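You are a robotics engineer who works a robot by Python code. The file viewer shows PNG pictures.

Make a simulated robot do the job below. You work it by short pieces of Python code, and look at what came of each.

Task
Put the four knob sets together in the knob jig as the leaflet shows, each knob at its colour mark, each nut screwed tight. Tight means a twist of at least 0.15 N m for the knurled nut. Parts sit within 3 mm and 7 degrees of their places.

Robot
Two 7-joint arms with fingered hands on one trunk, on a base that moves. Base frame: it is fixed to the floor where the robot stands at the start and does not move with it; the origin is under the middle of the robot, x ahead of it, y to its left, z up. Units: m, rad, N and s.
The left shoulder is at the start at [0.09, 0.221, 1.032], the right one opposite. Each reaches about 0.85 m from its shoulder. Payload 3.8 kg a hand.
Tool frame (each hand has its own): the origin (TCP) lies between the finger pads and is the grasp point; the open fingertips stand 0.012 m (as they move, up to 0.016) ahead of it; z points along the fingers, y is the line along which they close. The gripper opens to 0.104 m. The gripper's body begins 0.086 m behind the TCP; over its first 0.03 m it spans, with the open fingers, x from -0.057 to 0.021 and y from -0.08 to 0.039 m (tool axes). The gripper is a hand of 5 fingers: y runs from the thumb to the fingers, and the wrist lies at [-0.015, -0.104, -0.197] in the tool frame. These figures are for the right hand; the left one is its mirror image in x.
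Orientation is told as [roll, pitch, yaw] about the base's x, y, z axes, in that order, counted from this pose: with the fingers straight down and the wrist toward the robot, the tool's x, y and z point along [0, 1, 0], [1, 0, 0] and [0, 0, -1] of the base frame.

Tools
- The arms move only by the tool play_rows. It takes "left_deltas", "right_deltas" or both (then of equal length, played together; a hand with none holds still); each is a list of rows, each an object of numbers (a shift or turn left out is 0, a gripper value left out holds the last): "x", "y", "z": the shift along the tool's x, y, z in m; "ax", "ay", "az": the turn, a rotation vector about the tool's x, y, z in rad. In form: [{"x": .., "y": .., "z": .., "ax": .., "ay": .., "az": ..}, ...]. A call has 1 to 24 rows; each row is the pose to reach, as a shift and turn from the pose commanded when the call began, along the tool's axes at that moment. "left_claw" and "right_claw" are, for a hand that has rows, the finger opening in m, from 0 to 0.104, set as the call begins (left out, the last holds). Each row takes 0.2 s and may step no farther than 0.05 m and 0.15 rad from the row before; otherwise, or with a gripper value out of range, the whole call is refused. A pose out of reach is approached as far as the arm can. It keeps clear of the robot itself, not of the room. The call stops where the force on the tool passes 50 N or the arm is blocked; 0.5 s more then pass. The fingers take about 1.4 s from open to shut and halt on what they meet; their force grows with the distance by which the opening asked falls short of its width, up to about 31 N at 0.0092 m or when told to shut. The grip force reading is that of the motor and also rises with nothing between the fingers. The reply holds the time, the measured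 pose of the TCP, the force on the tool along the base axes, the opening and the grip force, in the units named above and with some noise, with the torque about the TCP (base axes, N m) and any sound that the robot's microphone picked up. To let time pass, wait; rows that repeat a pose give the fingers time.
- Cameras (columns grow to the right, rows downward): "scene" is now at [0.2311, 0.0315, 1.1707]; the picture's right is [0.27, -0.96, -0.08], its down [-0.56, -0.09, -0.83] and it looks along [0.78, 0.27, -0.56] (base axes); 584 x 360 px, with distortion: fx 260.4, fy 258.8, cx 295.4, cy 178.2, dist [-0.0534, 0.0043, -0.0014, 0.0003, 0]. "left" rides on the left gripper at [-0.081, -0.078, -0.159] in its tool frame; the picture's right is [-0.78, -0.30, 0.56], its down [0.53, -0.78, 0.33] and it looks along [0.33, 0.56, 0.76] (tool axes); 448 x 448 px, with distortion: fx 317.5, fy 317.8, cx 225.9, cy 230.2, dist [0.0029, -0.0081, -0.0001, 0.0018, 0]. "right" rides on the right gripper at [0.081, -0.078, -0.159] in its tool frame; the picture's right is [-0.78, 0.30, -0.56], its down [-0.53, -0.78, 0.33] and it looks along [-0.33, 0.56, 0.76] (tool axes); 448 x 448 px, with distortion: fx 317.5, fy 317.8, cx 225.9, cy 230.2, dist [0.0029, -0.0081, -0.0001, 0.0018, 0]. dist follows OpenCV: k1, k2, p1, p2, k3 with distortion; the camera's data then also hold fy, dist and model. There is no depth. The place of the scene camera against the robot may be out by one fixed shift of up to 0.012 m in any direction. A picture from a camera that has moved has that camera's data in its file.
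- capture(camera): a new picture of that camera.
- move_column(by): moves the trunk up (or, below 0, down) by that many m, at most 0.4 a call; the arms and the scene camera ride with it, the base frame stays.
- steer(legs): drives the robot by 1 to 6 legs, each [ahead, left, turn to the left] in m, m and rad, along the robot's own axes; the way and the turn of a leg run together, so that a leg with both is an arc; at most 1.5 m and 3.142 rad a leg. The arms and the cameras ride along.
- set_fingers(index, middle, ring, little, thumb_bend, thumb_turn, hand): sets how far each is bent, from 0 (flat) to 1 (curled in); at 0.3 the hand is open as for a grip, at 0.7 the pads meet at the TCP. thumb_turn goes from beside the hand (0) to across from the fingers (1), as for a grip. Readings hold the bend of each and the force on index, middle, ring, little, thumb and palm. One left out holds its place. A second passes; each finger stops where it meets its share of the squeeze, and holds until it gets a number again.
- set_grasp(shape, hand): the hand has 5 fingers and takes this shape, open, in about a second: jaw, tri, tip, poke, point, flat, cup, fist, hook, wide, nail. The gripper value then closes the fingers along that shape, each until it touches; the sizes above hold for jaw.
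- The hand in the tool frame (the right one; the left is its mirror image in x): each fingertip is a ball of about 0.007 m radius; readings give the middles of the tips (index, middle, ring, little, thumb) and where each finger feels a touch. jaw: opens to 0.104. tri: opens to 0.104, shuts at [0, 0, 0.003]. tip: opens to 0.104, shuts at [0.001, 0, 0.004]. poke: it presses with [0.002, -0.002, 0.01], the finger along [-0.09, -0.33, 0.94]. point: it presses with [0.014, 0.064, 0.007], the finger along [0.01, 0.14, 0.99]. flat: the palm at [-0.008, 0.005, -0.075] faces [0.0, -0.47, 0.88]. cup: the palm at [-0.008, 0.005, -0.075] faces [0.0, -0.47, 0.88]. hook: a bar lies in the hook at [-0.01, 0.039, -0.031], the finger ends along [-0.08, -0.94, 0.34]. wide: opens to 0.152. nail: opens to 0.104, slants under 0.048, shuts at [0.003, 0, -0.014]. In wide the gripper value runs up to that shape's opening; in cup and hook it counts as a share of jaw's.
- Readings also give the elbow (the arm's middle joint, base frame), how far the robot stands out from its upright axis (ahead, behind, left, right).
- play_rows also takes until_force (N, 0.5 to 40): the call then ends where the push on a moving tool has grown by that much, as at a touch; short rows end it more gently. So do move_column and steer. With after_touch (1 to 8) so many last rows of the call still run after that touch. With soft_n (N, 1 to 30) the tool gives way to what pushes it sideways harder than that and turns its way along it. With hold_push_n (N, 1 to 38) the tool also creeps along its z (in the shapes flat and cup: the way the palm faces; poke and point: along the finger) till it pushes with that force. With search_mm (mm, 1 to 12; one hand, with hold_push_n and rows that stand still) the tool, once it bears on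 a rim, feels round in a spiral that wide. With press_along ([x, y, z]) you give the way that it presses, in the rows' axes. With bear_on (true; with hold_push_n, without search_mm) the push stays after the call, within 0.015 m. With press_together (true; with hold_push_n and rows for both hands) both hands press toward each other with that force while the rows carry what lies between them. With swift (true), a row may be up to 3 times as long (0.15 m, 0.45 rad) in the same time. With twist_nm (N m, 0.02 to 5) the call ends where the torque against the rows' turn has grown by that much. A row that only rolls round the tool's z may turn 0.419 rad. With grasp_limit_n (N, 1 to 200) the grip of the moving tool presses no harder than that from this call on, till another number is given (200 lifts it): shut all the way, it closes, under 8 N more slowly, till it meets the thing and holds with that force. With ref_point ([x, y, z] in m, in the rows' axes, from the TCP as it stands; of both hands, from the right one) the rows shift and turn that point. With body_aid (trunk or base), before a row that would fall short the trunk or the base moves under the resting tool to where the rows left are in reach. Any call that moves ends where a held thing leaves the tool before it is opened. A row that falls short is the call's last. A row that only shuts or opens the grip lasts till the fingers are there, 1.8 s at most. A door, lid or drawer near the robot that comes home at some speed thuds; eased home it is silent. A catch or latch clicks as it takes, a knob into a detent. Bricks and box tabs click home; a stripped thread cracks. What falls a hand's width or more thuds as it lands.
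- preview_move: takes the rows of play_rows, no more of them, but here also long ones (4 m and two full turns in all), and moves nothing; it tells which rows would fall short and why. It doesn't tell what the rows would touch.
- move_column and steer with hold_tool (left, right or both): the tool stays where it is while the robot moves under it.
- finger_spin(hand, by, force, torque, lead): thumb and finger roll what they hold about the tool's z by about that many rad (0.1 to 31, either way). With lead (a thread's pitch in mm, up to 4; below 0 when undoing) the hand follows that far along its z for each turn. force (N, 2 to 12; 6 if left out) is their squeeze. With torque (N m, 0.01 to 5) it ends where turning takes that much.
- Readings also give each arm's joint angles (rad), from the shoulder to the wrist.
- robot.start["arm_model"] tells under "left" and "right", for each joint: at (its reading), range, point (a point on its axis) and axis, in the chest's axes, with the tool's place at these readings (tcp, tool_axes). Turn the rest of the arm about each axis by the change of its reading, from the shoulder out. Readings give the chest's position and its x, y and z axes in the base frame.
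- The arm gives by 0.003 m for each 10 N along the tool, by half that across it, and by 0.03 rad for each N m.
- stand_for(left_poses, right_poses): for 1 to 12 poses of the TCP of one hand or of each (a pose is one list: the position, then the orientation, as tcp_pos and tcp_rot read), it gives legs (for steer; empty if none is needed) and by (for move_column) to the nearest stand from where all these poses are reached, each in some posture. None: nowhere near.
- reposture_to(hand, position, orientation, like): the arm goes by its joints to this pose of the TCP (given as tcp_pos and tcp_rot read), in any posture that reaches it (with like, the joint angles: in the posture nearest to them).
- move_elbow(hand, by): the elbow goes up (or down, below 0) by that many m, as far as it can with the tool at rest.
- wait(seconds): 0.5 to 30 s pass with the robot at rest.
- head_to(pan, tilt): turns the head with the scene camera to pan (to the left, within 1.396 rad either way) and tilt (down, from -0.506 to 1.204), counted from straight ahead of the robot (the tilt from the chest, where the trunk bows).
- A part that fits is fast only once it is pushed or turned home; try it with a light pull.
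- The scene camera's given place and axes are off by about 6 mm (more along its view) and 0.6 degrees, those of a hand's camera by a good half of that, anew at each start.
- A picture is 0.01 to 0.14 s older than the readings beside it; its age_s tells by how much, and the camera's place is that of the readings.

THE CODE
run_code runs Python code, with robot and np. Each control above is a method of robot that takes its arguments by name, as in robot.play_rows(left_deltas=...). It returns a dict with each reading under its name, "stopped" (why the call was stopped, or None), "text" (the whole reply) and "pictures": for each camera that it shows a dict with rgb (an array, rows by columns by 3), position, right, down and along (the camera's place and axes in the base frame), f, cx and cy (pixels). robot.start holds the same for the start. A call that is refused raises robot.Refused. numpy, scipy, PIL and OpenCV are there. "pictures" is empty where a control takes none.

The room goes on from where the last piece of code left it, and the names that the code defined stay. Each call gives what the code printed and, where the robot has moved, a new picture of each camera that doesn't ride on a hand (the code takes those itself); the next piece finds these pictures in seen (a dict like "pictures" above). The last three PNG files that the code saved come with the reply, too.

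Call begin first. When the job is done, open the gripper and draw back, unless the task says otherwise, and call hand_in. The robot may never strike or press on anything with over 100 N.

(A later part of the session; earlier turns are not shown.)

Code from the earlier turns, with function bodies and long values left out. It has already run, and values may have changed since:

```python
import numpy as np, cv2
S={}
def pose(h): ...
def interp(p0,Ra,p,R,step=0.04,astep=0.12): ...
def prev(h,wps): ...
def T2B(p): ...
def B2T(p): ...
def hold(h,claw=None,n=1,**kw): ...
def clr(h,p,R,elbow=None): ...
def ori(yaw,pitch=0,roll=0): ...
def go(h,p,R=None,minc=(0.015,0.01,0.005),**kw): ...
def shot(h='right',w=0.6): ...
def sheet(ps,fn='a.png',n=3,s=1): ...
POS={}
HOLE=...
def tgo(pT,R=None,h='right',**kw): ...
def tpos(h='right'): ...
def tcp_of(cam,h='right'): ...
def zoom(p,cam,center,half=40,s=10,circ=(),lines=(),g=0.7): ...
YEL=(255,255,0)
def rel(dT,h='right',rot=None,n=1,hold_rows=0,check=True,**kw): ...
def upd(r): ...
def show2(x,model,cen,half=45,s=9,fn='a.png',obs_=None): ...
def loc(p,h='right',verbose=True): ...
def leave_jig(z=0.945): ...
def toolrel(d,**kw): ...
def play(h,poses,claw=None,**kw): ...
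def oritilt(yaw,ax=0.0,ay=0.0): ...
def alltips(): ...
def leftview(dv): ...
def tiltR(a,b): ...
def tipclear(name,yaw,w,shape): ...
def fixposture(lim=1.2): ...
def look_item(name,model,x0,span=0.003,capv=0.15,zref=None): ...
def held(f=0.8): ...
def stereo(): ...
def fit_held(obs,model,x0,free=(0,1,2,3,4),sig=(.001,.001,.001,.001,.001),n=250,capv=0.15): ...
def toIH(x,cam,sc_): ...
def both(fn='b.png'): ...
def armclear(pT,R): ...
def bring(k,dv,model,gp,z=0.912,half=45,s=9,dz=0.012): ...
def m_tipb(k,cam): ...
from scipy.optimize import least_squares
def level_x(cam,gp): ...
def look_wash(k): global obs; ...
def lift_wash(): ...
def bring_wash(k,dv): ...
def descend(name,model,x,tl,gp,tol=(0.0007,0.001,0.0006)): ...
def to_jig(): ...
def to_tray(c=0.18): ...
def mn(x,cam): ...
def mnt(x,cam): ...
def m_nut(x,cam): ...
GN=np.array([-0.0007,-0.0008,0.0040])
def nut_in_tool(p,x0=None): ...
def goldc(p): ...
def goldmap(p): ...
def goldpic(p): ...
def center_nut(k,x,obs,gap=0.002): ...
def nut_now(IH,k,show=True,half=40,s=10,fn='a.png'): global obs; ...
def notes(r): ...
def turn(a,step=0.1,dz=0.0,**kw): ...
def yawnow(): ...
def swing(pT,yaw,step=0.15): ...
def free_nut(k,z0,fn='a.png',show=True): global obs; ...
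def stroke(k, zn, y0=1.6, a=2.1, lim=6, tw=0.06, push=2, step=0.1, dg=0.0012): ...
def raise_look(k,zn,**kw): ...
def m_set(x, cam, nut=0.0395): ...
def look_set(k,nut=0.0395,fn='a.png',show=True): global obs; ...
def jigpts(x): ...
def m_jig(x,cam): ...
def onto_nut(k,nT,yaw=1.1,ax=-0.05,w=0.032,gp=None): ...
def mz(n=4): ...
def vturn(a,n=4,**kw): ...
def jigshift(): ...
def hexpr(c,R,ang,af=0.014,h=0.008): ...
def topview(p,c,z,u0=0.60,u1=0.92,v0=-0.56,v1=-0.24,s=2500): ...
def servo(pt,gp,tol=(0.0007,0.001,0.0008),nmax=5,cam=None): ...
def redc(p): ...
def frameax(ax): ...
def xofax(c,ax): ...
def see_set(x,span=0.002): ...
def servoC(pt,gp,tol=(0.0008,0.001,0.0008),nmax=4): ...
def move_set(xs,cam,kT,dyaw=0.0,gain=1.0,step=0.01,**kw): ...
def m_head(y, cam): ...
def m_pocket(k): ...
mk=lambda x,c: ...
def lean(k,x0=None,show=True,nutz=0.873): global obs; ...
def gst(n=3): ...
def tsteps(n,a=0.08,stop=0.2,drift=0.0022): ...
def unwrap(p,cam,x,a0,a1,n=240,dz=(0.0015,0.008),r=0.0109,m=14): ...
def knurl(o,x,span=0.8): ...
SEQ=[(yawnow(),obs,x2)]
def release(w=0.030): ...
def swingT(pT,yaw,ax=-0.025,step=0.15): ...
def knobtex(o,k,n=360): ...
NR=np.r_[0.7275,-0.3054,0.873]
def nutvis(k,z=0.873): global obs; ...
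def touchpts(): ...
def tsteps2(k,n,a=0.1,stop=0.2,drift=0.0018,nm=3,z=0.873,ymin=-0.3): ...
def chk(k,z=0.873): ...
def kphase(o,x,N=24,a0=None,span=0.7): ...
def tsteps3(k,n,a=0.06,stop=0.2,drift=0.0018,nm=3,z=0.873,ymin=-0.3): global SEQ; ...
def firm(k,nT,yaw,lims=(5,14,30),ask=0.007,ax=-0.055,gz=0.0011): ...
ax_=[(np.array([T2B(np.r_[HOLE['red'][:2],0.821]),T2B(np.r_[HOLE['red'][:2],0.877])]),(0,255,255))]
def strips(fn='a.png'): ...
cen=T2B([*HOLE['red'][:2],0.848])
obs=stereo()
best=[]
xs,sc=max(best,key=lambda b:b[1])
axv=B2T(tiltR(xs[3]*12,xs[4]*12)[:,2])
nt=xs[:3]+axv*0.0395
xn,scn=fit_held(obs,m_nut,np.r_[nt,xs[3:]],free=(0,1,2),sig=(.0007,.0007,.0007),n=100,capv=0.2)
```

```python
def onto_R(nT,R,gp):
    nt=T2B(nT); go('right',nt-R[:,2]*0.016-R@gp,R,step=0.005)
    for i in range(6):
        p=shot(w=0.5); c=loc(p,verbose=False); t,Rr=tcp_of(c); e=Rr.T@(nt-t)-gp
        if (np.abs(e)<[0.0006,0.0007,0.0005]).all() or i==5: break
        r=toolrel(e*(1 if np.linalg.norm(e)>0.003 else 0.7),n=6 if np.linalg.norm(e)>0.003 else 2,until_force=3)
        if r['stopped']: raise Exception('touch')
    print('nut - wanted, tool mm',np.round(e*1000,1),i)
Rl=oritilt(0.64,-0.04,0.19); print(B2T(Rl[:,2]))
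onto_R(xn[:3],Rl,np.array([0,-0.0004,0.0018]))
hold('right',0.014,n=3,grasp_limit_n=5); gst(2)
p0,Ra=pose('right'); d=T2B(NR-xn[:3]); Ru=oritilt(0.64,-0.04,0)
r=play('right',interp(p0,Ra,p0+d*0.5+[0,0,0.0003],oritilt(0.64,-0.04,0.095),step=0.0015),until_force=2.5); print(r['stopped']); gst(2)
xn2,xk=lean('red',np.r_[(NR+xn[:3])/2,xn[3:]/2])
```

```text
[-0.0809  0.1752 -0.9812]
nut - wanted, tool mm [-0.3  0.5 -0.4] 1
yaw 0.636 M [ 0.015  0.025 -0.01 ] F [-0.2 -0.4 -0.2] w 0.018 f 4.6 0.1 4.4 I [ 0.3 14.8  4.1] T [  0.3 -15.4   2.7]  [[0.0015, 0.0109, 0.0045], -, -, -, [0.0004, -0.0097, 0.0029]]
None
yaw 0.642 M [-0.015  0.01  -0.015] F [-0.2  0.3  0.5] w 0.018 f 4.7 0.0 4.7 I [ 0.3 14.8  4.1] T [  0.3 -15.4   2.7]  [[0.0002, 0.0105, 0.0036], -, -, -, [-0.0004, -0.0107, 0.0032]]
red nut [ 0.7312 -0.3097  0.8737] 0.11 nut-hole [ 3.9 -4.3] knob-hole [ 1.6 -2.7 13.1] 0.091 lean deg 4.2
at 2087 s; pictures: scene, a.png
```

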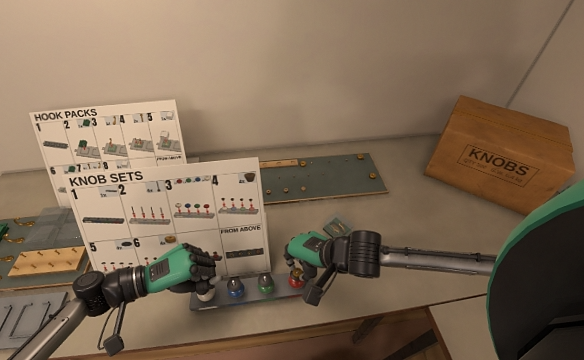

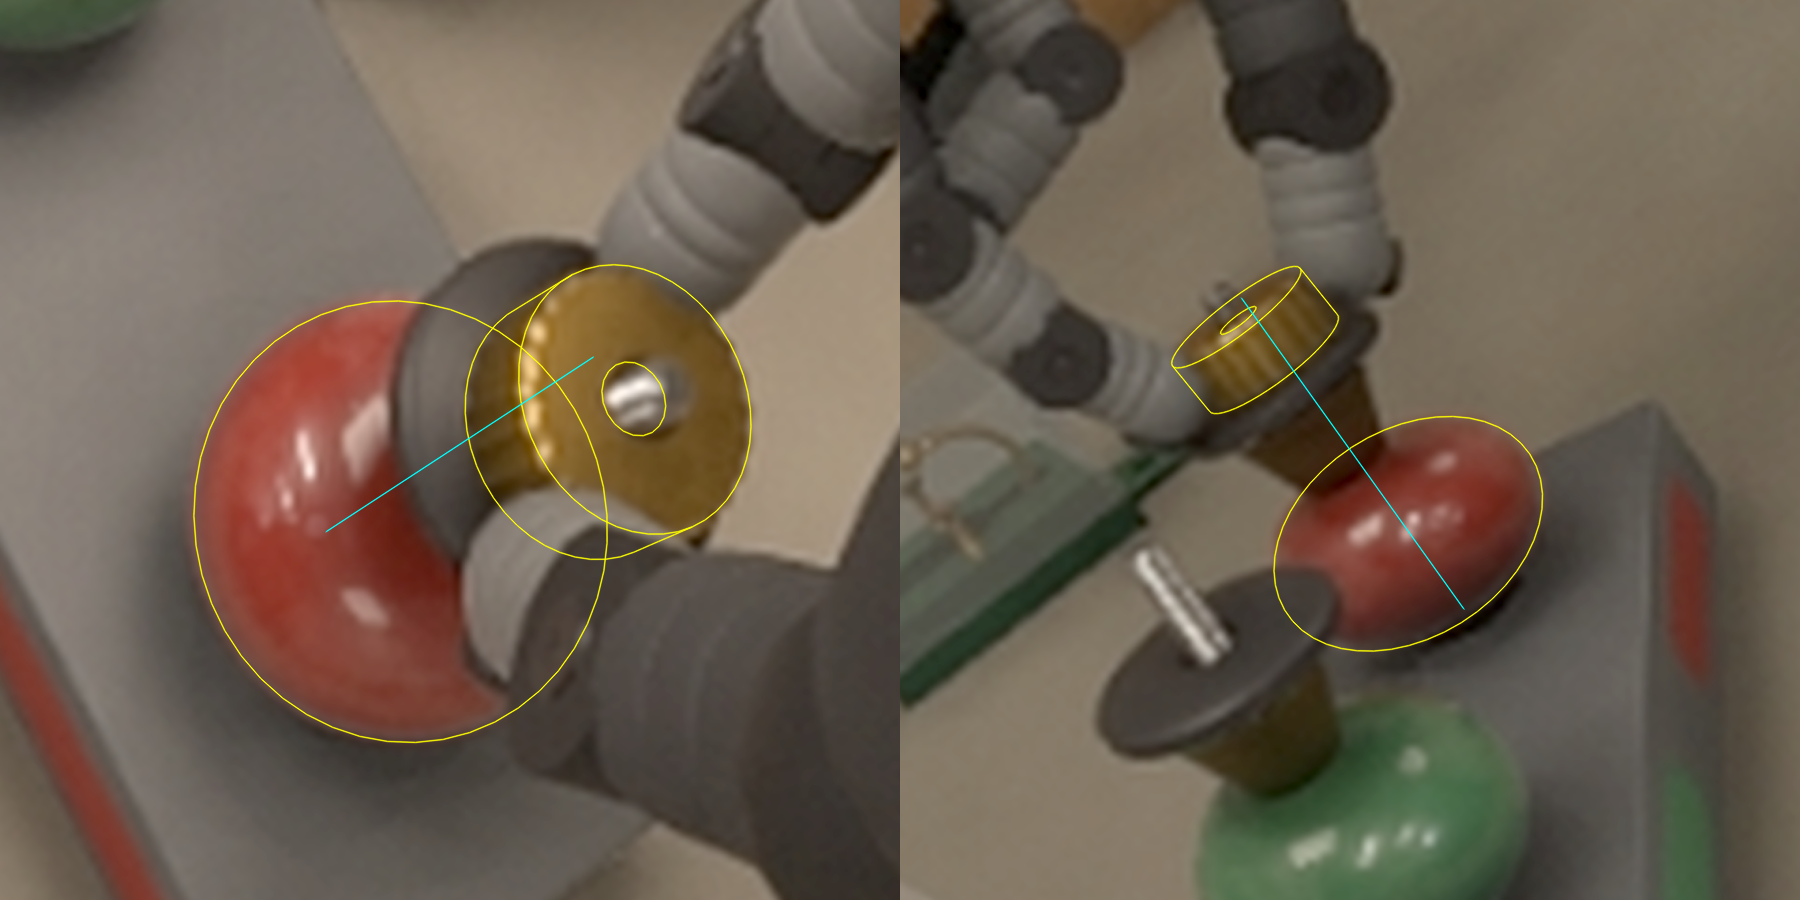

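```python
p0,Ra=pose('right'); d=T2B(NR-xn2[:3])
r=play('right',interp(p0,Ra,p0+d,Ru,step=0.0015),until_force=2.5); print(r['stopped']); chk('red')
release(); chk('red')
rel([0,0,0.03],n=6); tgo([*(HOLE['red'][:2]+[0.008,-0.02]),0.915],ori(0.9)); xs,xn=look_set('red'); print(jigshift()[0])
```

```text
None
yaw 0.637 M [ 0.02   0.015 -0.015] F [-0.2  0.3  1.1] w 0.0173 f 4.5 0.0 4.8 I [ 0.3 14.8  4.1] T [ -0.9 -16.5   3.4]  [[-0.0001, 0.0104, 0.0034], -, -, -, [-0.0004, -0.0093, 0.0033]]
    nut in tool [-0.5 -0.1  1.4] off [ 1.4 -0.7] 0.8733 0.111
yaw 0.637 M [ 0.01  -0.005  0.   ] F [-0.  -0.4 -0.1] w 0.0295 f 0.0 0.1 0.0 I [ 0.  22.   3.9] T [ -0.4 -23.1   2.7] 
    nut in tool [ 1.1 -0.2  1.8] off [ 0.2 -0.2] 0.8729 0.141
red knob-hole mm [ 0.1 -1.1 12.8] tilt [-0.03   0.002] sc 0.121 nut [ 0.7274 -0.3058  0.873 ] [ 0.2 -0.4] 0.147
[-0.  -0.1 -0.2]
at 2098 s; pictures: scene, a.png
```

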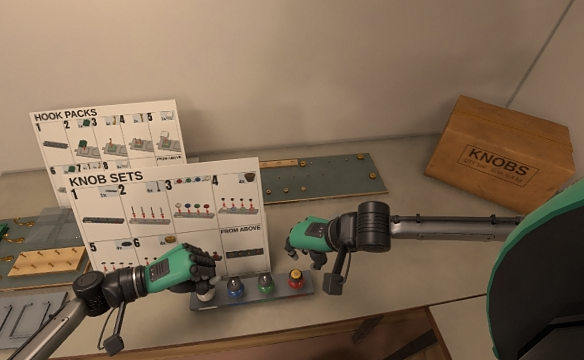

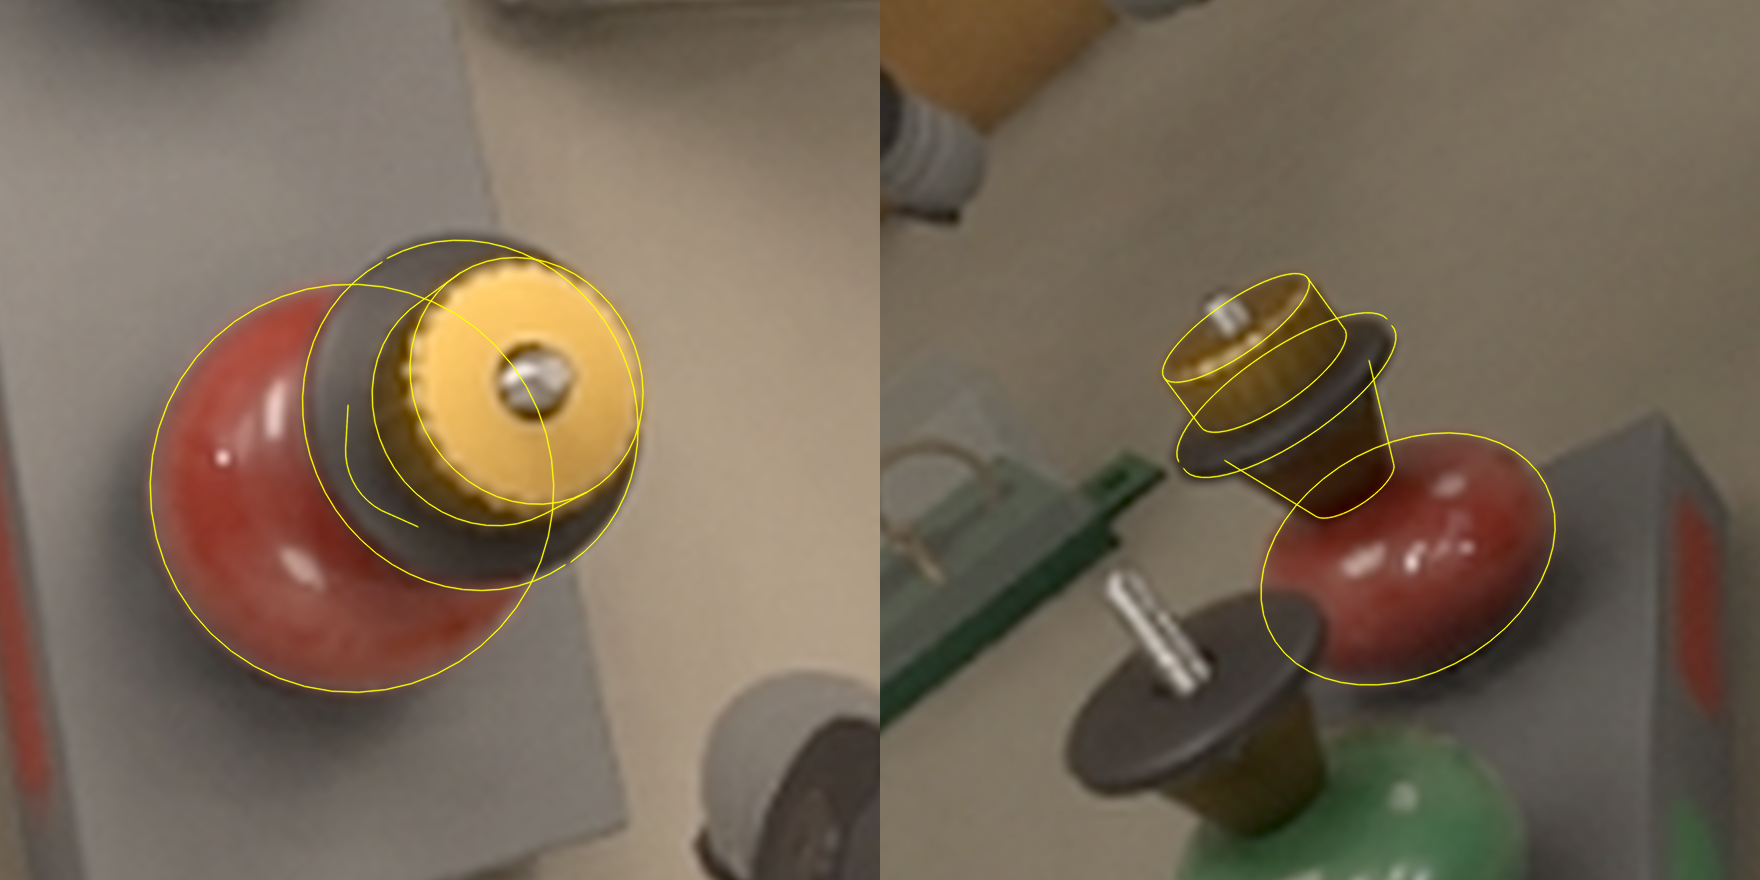

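```python
leave_jig(); upd(robot.set_grasp(shape='tri',hand='right')); hold('right',0.032,n=1,grasp_limit_n=200)
leftview(0); to_tray(0.18)
for n in ('nutA','nutC','nutD'):
    print(n,POS[n],[(y,round(tipclear(n,y,0.032,'tri')*1000,1)) for y in (-0.3,0,0.3,0.6,0.9,1.2)])
    print([ (y,armclear([*POS[n][:2],0.825],ori(y))) for y in (0.0,0.6)])
print(S['right_joint angles'])
```

```text
fixposture [ 0.906  1.276 -0.412  1.721  1.585 -1.297 -0.314] -> None
Traceback (most recent call last):
  File "code228", line 2, in <module>
    leftview(0); to_tray(0.18)
                 ~~~~~~~^^^^^^
  File "code150", line 2, in to_tray
    tgo(WP,ori(0.9)); fixposture(1.27); col(c,hold_tool='both'); fixposture(1.27)
                                                                 ~~~~~~~~~~^^^^^^
  File "code92", line 13, in fixposture
    if not c or c[0][0]>0.03: raise Exception('posture')
                              ^^^^^^^^^^^^^^^^^^^^^^^^^^
Exception: posture
at 2111 s; pictures: scene
```

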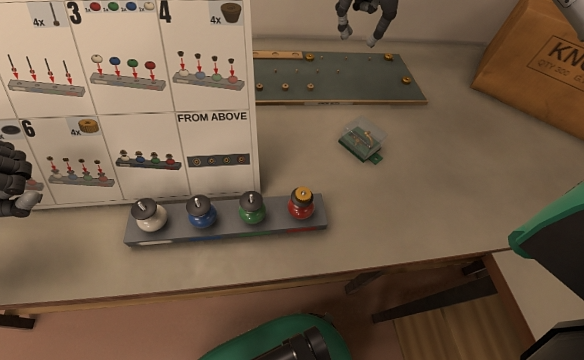

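```python
print(S['right_joint angles'],S['right_elbow'],S['trunk travel left (down, up)'],tpos())
for n in ('nutA','nutC','nutD'):
    print(n,POS[n],[(y,round(tipclear(n,y,0.032,'tri')*1000,1)) for y in (-0.3,0,0.3,0.6,0.9,1.2)])
    for y in (0.0,0.6): print('   ',y,armclear([*POS[n][:2],0.825],ori(y)))
print(prev('right',[(T2B([*POS['nutD'][:2],0.91]),ori(0.6)),(T2B([*POS['nutD'][:2],0.825]),ori(0.6))]))
```

```text
[0.906, 1.276, -0.412, 1.721, 1.585, -1.297, -0.314] [0.8035, -0.5109, 1.0426] [-0.18, 0.277] [ 0.9996 -0.441   0.9508]
nutA [ 1.1455 -0.3918  0.8209] [(-0.3, np.float64(8.4)), (0, np.float64(0.8)), (0.3, np.float64(-6.1)), (0.6, np.float64(-7.0)), (0.9, np.float64(-7.0)), (1.2, np.float64(-7.0))]
    0.0 (np.float64(2.6319684400250643e-16), array([ 1.16,  0.77, -0.8 ,  1.24,  0.71, -1.17,  0.61]), (0.113, np.float64(0.06), np.float64(0.011)))
    0.6 (np.float64(2.9659753697153777e-16), array([ 1.17,  0.76, -0.68,  1.06,  1.14, -1.09, -0.26]), (0.123, np.float64(0.05), np.float64(0.011)))
nutC [ 1.1532 -0.6056  0.8209] [(-0.3, np.float64(11.5)), (0, np.float64(7.7)), (0.3, np.float64(4.5)), (0.6, np.float64(2.7)), (0.9, np.float64(3.1)), (1.2, np.float64(5.6))]
    0.0 (np.float64(3.3518114043773507e-16), array([ 1.04,  0.97, -0.51,  0.98,  0.97, -1.04,  0.07]), (0.275, np.float64(0.053), np.float64(0.011)))
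    0.6 (np.float64(4.719142510904185e-10), array([ 1.38,  0.8 , -0.51,  0.37,  1.29, -1.18, -0.98]), (0.279, np.float64(0.043), np.float64(0.011)))
nutD [ 1.0537 -0.6178  0.8209] [(-0.3, np.float64(54.8)), (0, np.float64(56.1)), (0.3, np.float64(54.6)), (0.6, np.float64(55.2)), (0.9, np.float64(58.9)), (1.2, np.float64(64.5))]
    0.0 (np.float64(2.8406711759986124e-16), array([ 0.46,  1.46, -0.38,  1.53,  1.22, -0.84,  0.41]), (0.257, np.float64(0.152), np.float64(0.011)))
    0.6 (np.float64(7.661032475553521e-17), array([ 0.54,  1.27, -0.24,  1.26,  1.62, -1.05, -0.62]), (0.312, np.float64(0.142), np.float64(0.011)))
every row is in reach
right fingertips at the last pose, as now bent (base frame): [[1.173, -0.343, 0.819], [1.187, -0.356, 0.819], [1.178, -0.389, 0.878], [1.185, -0.398, 0.885], [1.148, -0.384, 0.82]]
at 2111 s; pictures: scene
```

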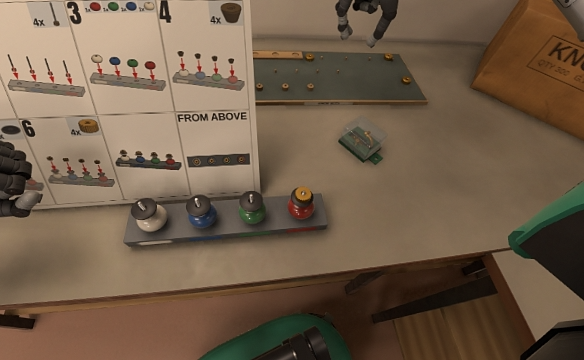

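```python
tgo([1.07,-0.41,0.935],ori(0.6)); print(S['right_joint angles'])
tgo([1.10,-0.40,0.93],ori(-0.25)); print(S['right_joint angles'])
fixposture()
def hover_nut(name,yaw,w=0.032):
    c=POS[name]; R=ori(yaw); hold('right',w,n=1,grasp_limit_n=200)
    go('right',T2B(c+[0,0,0.03])-R@GN,R); print('clear',clr('right',*pose('right'),S['right_elbow']),S['right_joint angles'])
    p,cam,x,tl=look_item(name,m_nut,np.r_[c,0,0]); 
    zoomsave(p,cam,x); return p,cam,x,tl
def zoomsave(p,cam,x): sheet([zoom(p,cam,T2B(x[:3]),half=70,s=7,lines=[(L,YEL) for L in m_nut(x,cam)])],'a.png',n=1)
p,cam,x,tl=hover_nut('nutA',-0.25)
```

```text
[1.103, 1.021, -0.553, 1.538, 1.22, -1.318, -0.021]
[1.213, 0.833, -0.689, 1.532, 0.614, -1.588, 0.888]
clear (0.111, np.float64(0.059), np.float64(0.039)) [1.216, 0.714, -0.768, 1.25, 0.557, -1.368, 0.853]
nutA [ 1.1453 -0.3922  0.8209] sc 0.114 in tool [-0.6 -1.2 32.9]
at 2116 s; pictures: scene, a.png
```

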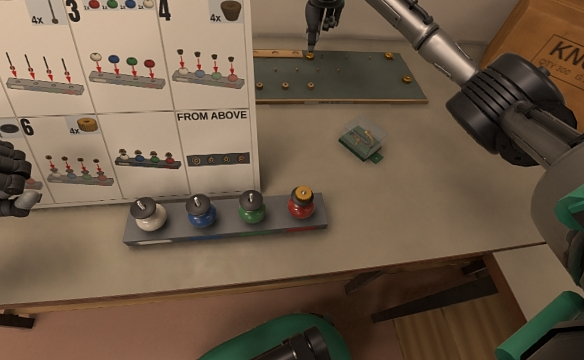

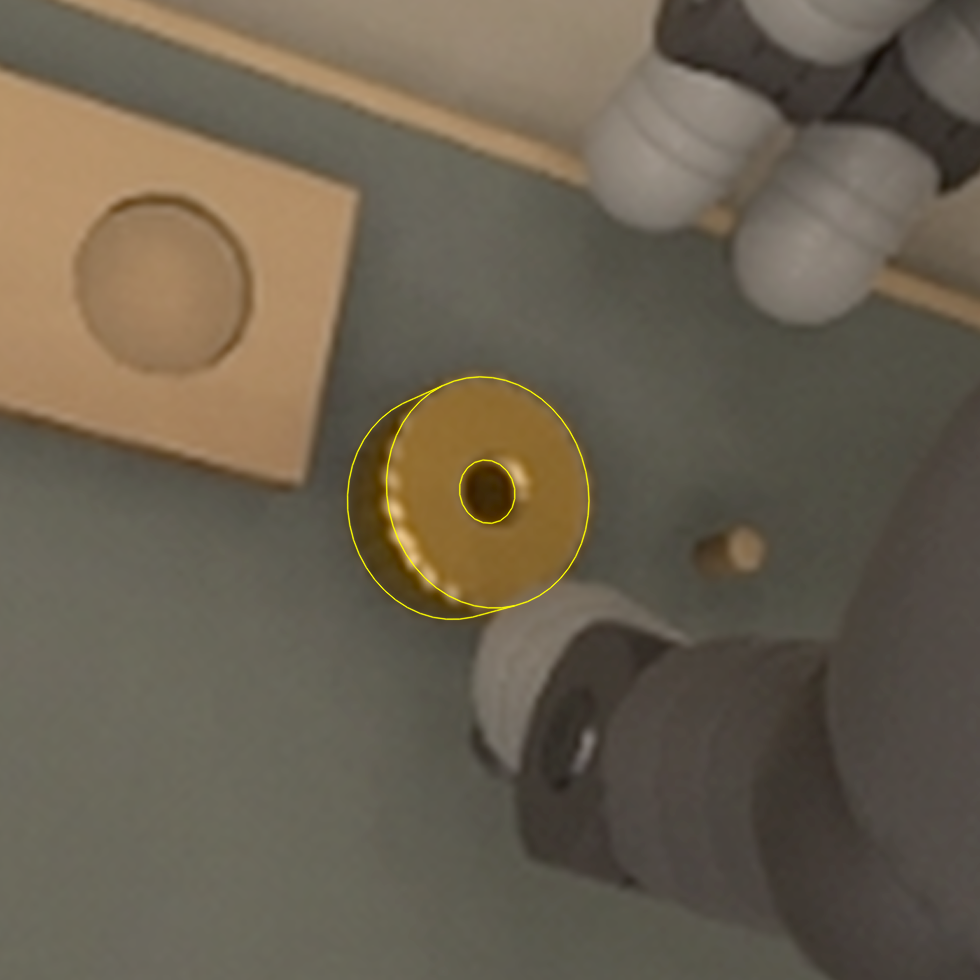

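```python
p,cam,x,tl=descend('nutA',m_nut,x,tl,GN); zoomsave(p,cam,x); alltips(); print(S['right_finger forces'])
```

```text
None
nutA [ 1.1446 -0.3928  0.8209] sc 0.107 in tool [-1.3 -0.7  4.4]
F 0.1,0.0 - tips [0.0092, 0.0234, 0.0042] [0.0, -0.0238, 0.0034] [0.07, 0.23, 0.08]
   no touch tips [0.0092, 0.0234, 0.0042] [-0.0091, 0.0223, 0.0031] [0.0, -0.0238, 0.0034]
[0.1, 0.0, 0.0, 0.1, 0.0, 0.0]
at 2119 s; pictures: scene, a.png
```

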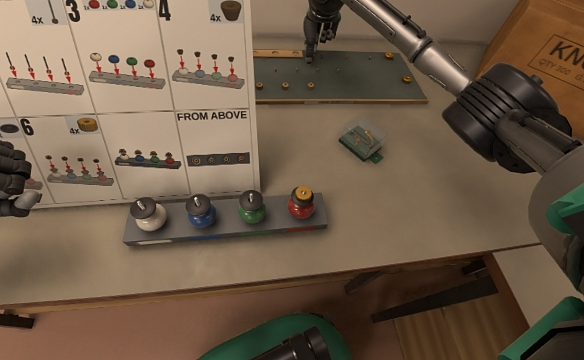

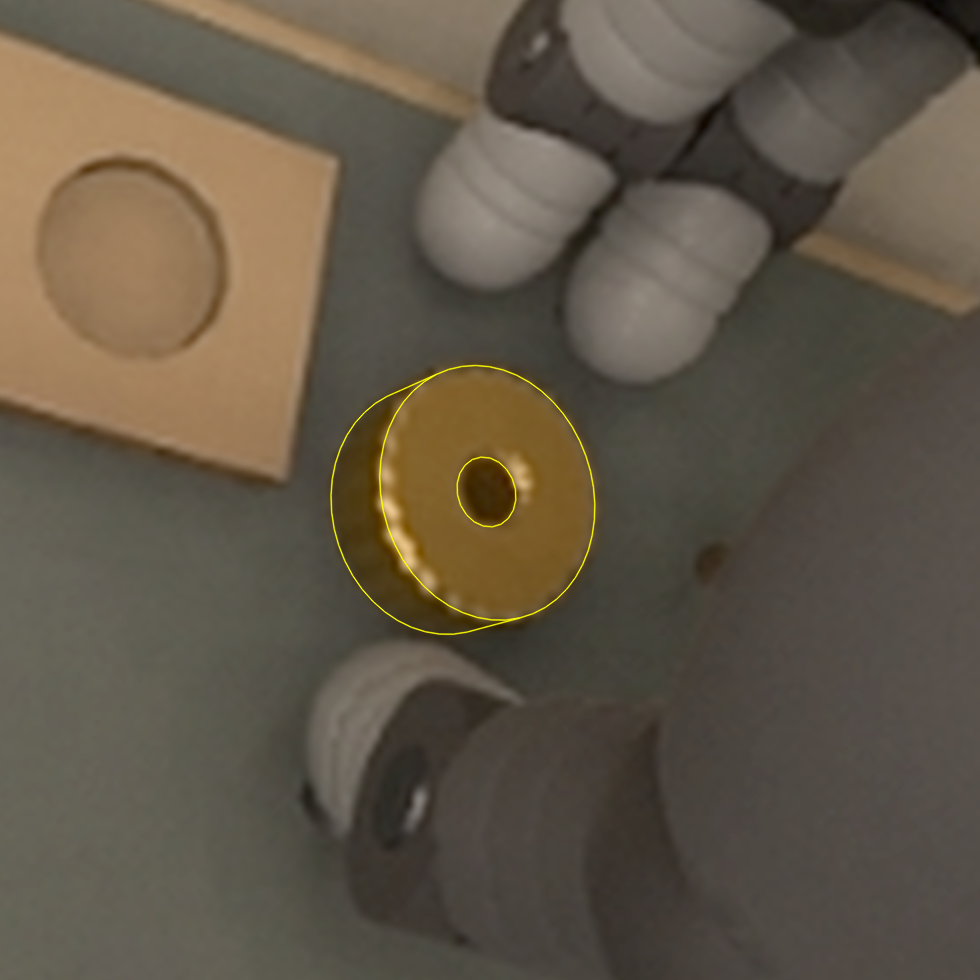

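```python
def touch_down(nmax=6):
    for i in range(nmax):
        r=rel([0,0,-0.0007],n=2,until_force=2); upd(robot.wait(seconds=0.5)); f=S['right_finger forces']; print(i,round(tpos()[2],4),f,S['right_mean force'],touchpts())
        if max(f[0],f[1],f[4])>0.4 or r['stopped']: return True
    return False
if touch_down():
    p,cam,x,tl=look_item('nutA',m_nut,x,span=0.0015)
    hold('right',0.0,n=3,grasp_limit_n=4,hold_push_n=3); alltips(); print(S['right_finger forces'],S['right_width'])
    rel([0,0,0.010],n=4); held(); alltips()
    p=shot(); y,sc,tc,md=nut_in_tool(p); print(y,y[3:]*12,sc)
    sheet([zoom(p,tc,y[:3],half=50,s=9,lines=[(L,YEL) for L in md(y,tc)])],'a.png',n=1)
```

```text
0 0.8248 [0.1, 0.0, 0.0, 0.0, 0.0, 0.1] [-0.04, 0.13, 0.01] [None, None, None, None, None]
1 0.8245 [0.1, 0.0, 0.0, 0.0, 0.0, 0.0] [-0.23, -0.07, 0.16] [None, None, None, None, None]
2 0.8245 [0.5, 0.2, 0.0, 0.0, 0.1, 0.0] [-0.17, -0.27, 1.05] [[0.0131, 0.0247, 0.0126], None, None, None, None]
nutA [ 1.1455 -0.3928  0.8209] sc 0.109 in tool [-2.   0.3  3.8]
   right_touch: [[0.0053, 0.0092, 0.0055], [-0.0065, 0.0103, 0.0057], -, -, [0.0006, -0.0126, 0.0048]] tips [0.0082, 0.0119, 0.0038] [-0.0081, 0.014, 0.0035] [0.0002, -0.0181, 0.0026]
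[2.4, 4.4, 0.0, 0.0, 6.1, 0.1] 0.0144
   right_touch: [[0.0045, 0.0072, 0.0043], [-0.0055, 0.0094, 0.0038], -, -, [-0.0002, -0.0109, 0.0027]] tips [0.0082, 0.0119, 0.0038] [-0.0081, 0.014, 0.0035] [0.0002, -0.0181, 0.0026]
[-0.0025  0.0003  0.004  -0.0014 -0.0038] [-0.0166 -0.0459] 0.07148473044275677
at 2126 s; pictures: scene, a.png
```

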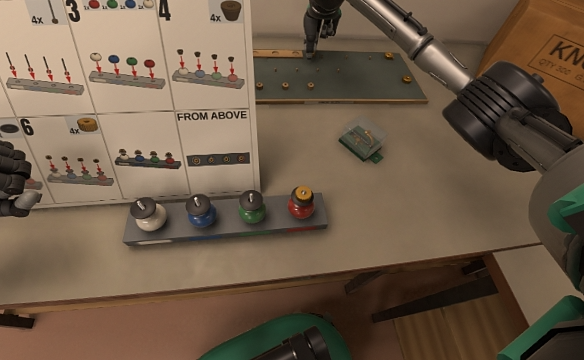

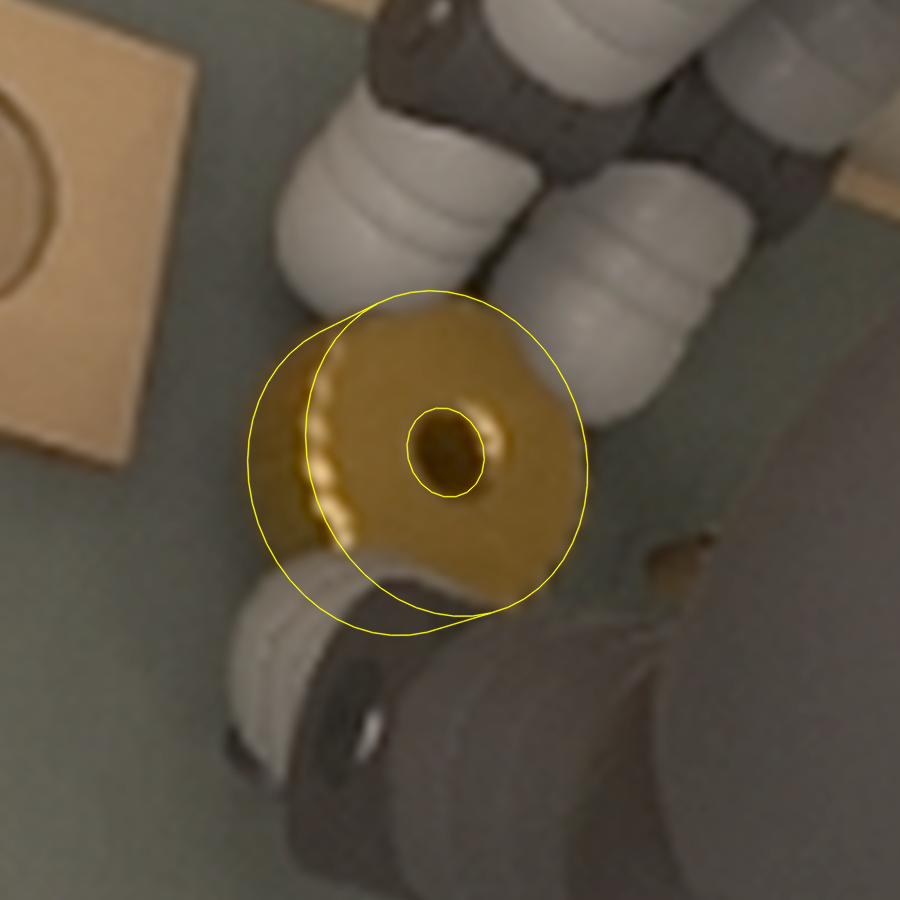

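```python
upd(robot.wait(seconds=3)); held(); alltips(); p=shot(); y2,sc,tc,md=nut_in_tool(p,y); print(y2,y2[3:]*12,sc)
assert np.abs(y2[:2]-y[:2]).max()<0.0008
rel([0,0,0.09],n=6); held(); alltips()
tgo([1.08,-0.41,0.935],ori(0.5)); held(); print(S['right_joint angles'])
x,obs=bring('green',-0.055,m_nut,[-0.0015,0,0.003],z=0.905)
```

```text
right_touch: [[0.0046, 0.0082, 0.0037], [-0.006, 0.0092, 0.0045], -, -, [0.0001, -0.0109, 0.0026]] tips [0.0082, 0.0119, 0.0038] [-0.0081, 0.014, 0.0035] [0.0002, -0.0181, 0.0026]
[-0.0024  0.0002  0.004  -0.002  -0.0049] [-0.0239 -0.0591] 0.07109419011805569
   right_touch: [[0.0055, 0.0074, 0.0042], [-0.0062, 0.0085, 0.0047], -, -, [-0.0002, -0.0113, 0.0029]] tips [0.0082, 0.0119, 0.0038] [-0.0081, 0.014, 0.0035] [0.0002, -0.0181, 0.0026]
[1.127, 0.993, -0.559, 1.531, 1.131, -1.339, 0.079]
fixposture [ 0.805  1.215 -0.466  1.656  1.531 -1.21  -0.365] -> None
Traceback (most recent call last):
  File "code233", line 5, in <module>
    x,obs=bring('green',-0.055,m_nut,[-0.0015,0,0.003],z=0.905)
          ~~~~~^^^^^^^^^^^^^^^^^^^^^^^^^^^^^^^^^^^^^^^^^^^^^^^^
  File "code119", line 4, in bring
    to_jig(); held()
    ~~~~~~^^
  File "code148", line 5, in to_jig
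    fixposture(); col(0.42,hold_tool='both')
    ~~~~~~~~~~^^
  File "code92", line 13, in fixposture
    if not c or c[0][0]>0.03: raise Exception('posture')
                              ^^^^^^^^^^^^^^^^^^^^^^^^^^
Exception: posture
at 2136 s; pictures: scene
```

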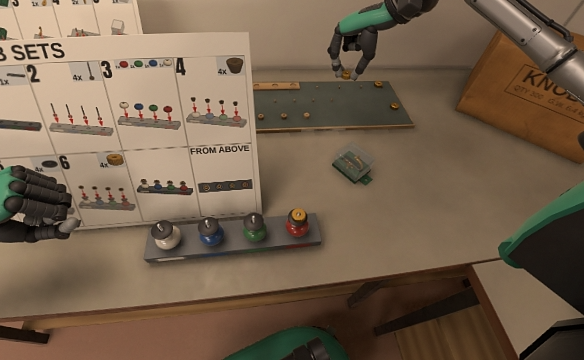

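```python
_fix=fixposture
def fixposture(lim=1.2):
    try: _fix(lim)
    except Exception as e:
        if str(e)!='posture' or S['right_joint angles'][1]>1.36: raise
held()
x,obs=bring('green',-0.055,m_nut,[-0.0015,0,0.003],z=0.905); print(S['right_joint angles'])
```

```text
fixposture [ 0.799  1.22  -0.463  1.656  1.536 -1.21  -0.368] -> None
fixposture [-0.063  1.477 -0.606  2.257  0.738 -0.518  0.447] -> (np.float64(0.04572460733615891), array([-0.4911,  0.6866,  0.0976,  2.2609,  0.815 , -1.0536, -0.275 ]))
Traceback (most recent call last):
  File "code119", line 4, in bring
    to_jig(); held()
    ~~~~~~^^
  File "code148", line 6, in to_jig
    tgo([0.76,-0.38,0.95],ori(0.9),step=0.03); fixposture(1.45)
                                               ~~~~~~~~~~^^^^^^
  File "code234", line 3, in fixposture
    try: _fix(lim)
         ~~~~^^^^^
  File "code92", line 13, in fixposture
    if not c or c[0][0]>0.03: raise Exception('posture')
                              ^^^^^^^^^^^^^^^^^^^^^^^^^^
Exception: posture
at 2142 s; pictures: scene
```

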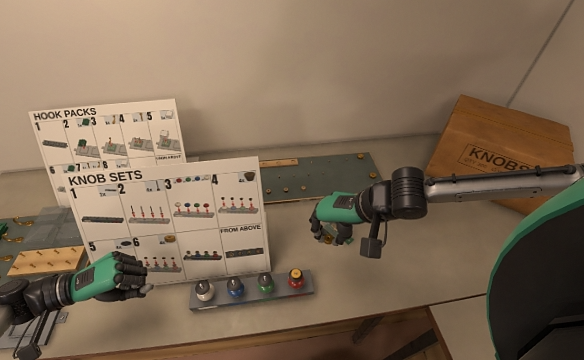

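```python
print(S['right_elbow']); r=upd(robot.move_elbow(hand='right',by=-0.08)); print(S['right_elbow'],S['right_joint angles'],tpos(),r['stopped']); held(); alltips()
def bring2(k,dv,model,gp,z=0.905,half=45,s=9,dz=0.012):
    leftview(dv)
    tgo([*HOLE[k][:2],0.945],ori(0.9)); tgo([*HOLE[k][:2],z],ori(0.9)); held(); alltips()
    obs=stereo(); x,sc=fit_held(obs,model,level_x(obs[0][1],gp),free=(0,1,2),sig=(.001,.001,.001),capv=0.2)
    print(x,x[3:]*12,sc,toIH(x,obs[0][1],12),S['right_joint angles'])
    show2(x,lambda x,c:model(x,c)+m_tipb(k,c),T2B(x[:3]-[0,0,dz]),half=half,s=s,obs_=obs)
    return x,obs
x,obs=bring2('green',-0.055,m_nut,[-0.0015,0,0.003])
```

```text
[0.7122, -0.5793, 1.3014]
[0.6463, -0.5865, 1.2284] [-0.494, 1.136, -0.065, 2.25, 0.848, -0.744, 0.068] [ 0.7602 -0.3812  0.952 ] None
   right_touch: [[0.0041, 0.0077, 0.0034], [-0.0076, 0.0087, 0.0049], -, -, [-0.0008, -0.0104, 0.004]] tips [0.0089, 0.0119, 0.004] [-0.0096, 0.0137, 0.0051] [0.0, -0.0169, 0.0037]
   right_touch: [[0.004, 0.0085, 0.0043], [-0.007, 0.0085, 0.0039], -, -, [-0.0007, -0.0102, 0.0031]] tips [0.0089, 0.0119, 0.004] [-0.0089, 0.0137, 0.0039] [0.0, -0.0169, 0.0037]
[ 0.7278 -0.2376  0.9015  0.0001 -0.0001] [ 0.0014 -0.0011] 0.07875944442696393 (array([-0.0031, -0.0003,  0.0041]), array([ 0.,  0., -1.])) [-0.099, 0.642, -0.588, 2.133, 0.332, -1.007, 0.206]
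at 2147 s; pictures: scene, a.png
```

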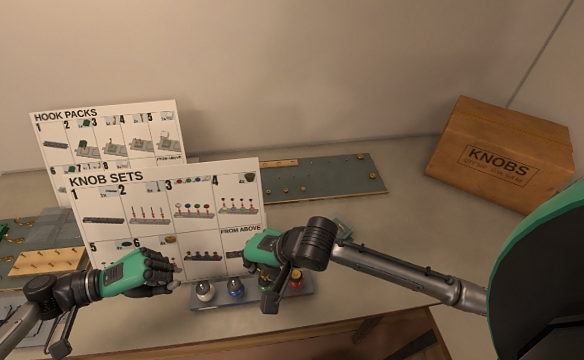

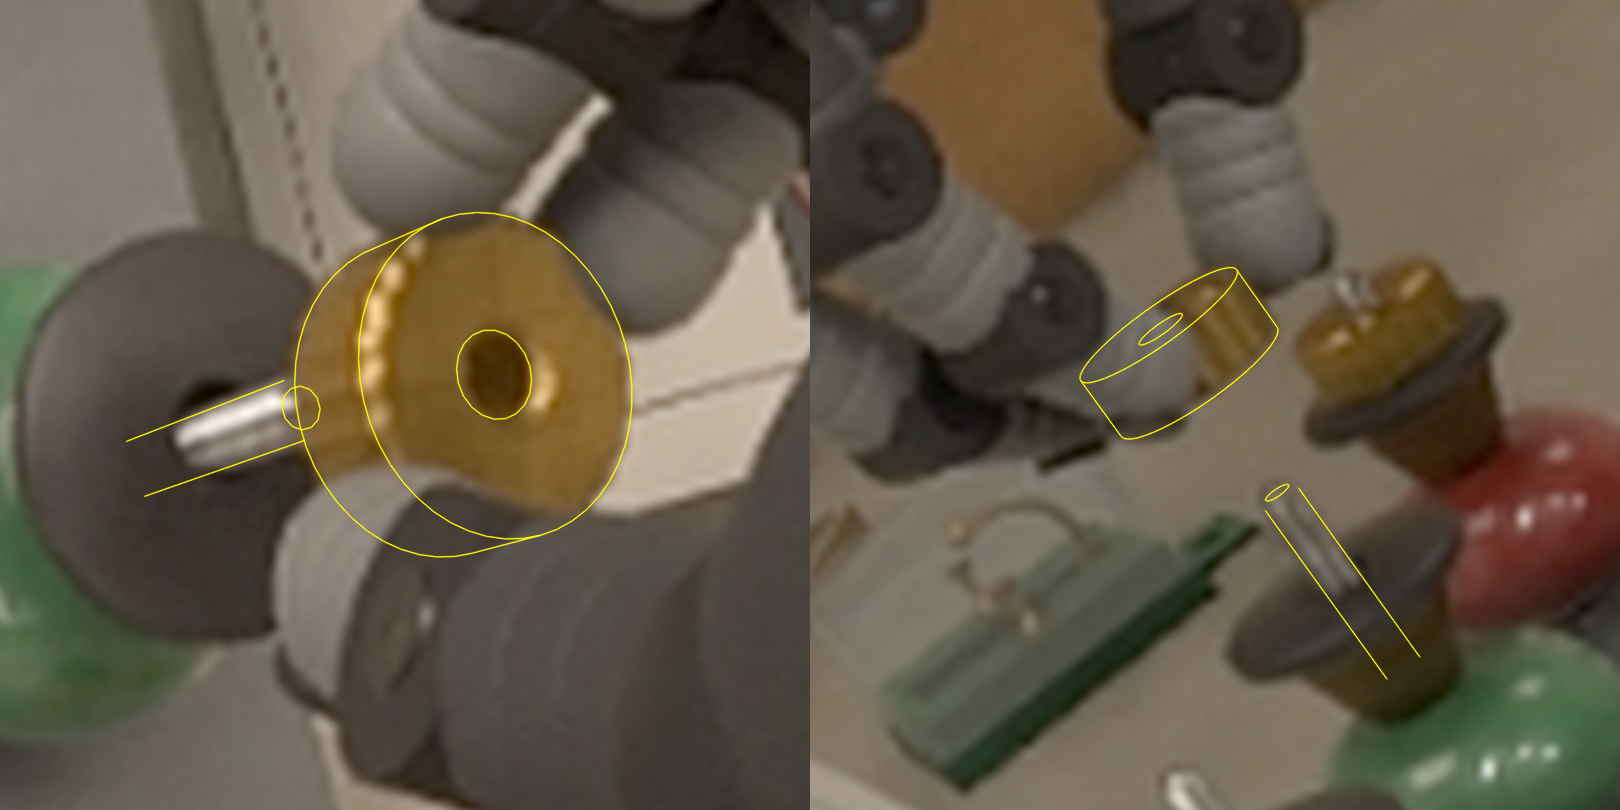

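```python
tgo([*(HOLE['green'][:2]+[-0.001,0.0025]),0.897],ori(0.5)); held(); alltips()
obs=stereo(); x,sc=fit_held(obs,m_nut,level_x(obs[0][1],[-0.0031,-0.0003,0.0041]),free=(0,1,2),sig=(.0007,.0007,.0007),capv=0.2)
xt,sct=fit_held(obs,m_nut,x,sig=(.0005,.0005,.0005,.003,.003),capv=0.2)
print(x,sc,toIH(x,obs[0][1],12)[0],'| free tilt',xt,xt[3:]*12,sct,toIH(xt,obs[0][1],12))
show2(x,lambda x,c:m_nut(x,c)+m_tipb('green',c),T2B(x[:3]-[0,0,0.01]),half=36,s=12)
show2(xt,lambda x,c:m_nut(x,c)+m_tipb('green',c),T2B(x[:3]-[0,0,0.01]),half=36,s=12,fn='b.png')
```

```text
right_touch: [[0.0042, 0.0071, 0.004], [-0.0064, 0.0088, 0.0039], -, -, [-0.0008, -0.0111, 0.0037]] tips [0.0089, 0.0119, 0.004] [-0.0089, 0.0137, 0.0039] [0.0009, -0.017, 0.0036]
[ 0.7283 -0.2358  0.8933 -0.     -0.0001] 0.0818058061944343 [-0.0028 -0.0003  0.0036] | free tilt [ 0.7283 -0.2358  0.8934 -0.001  -0.0011] [-0.0125 -0.0129] 0.08282160405284765 (array([-0.0027, -0.0003,  0.0035]), array([ 0.016 , -0.004 , -0.9999]))
at 2149 s; pictures: scene, a.png, b.png
```

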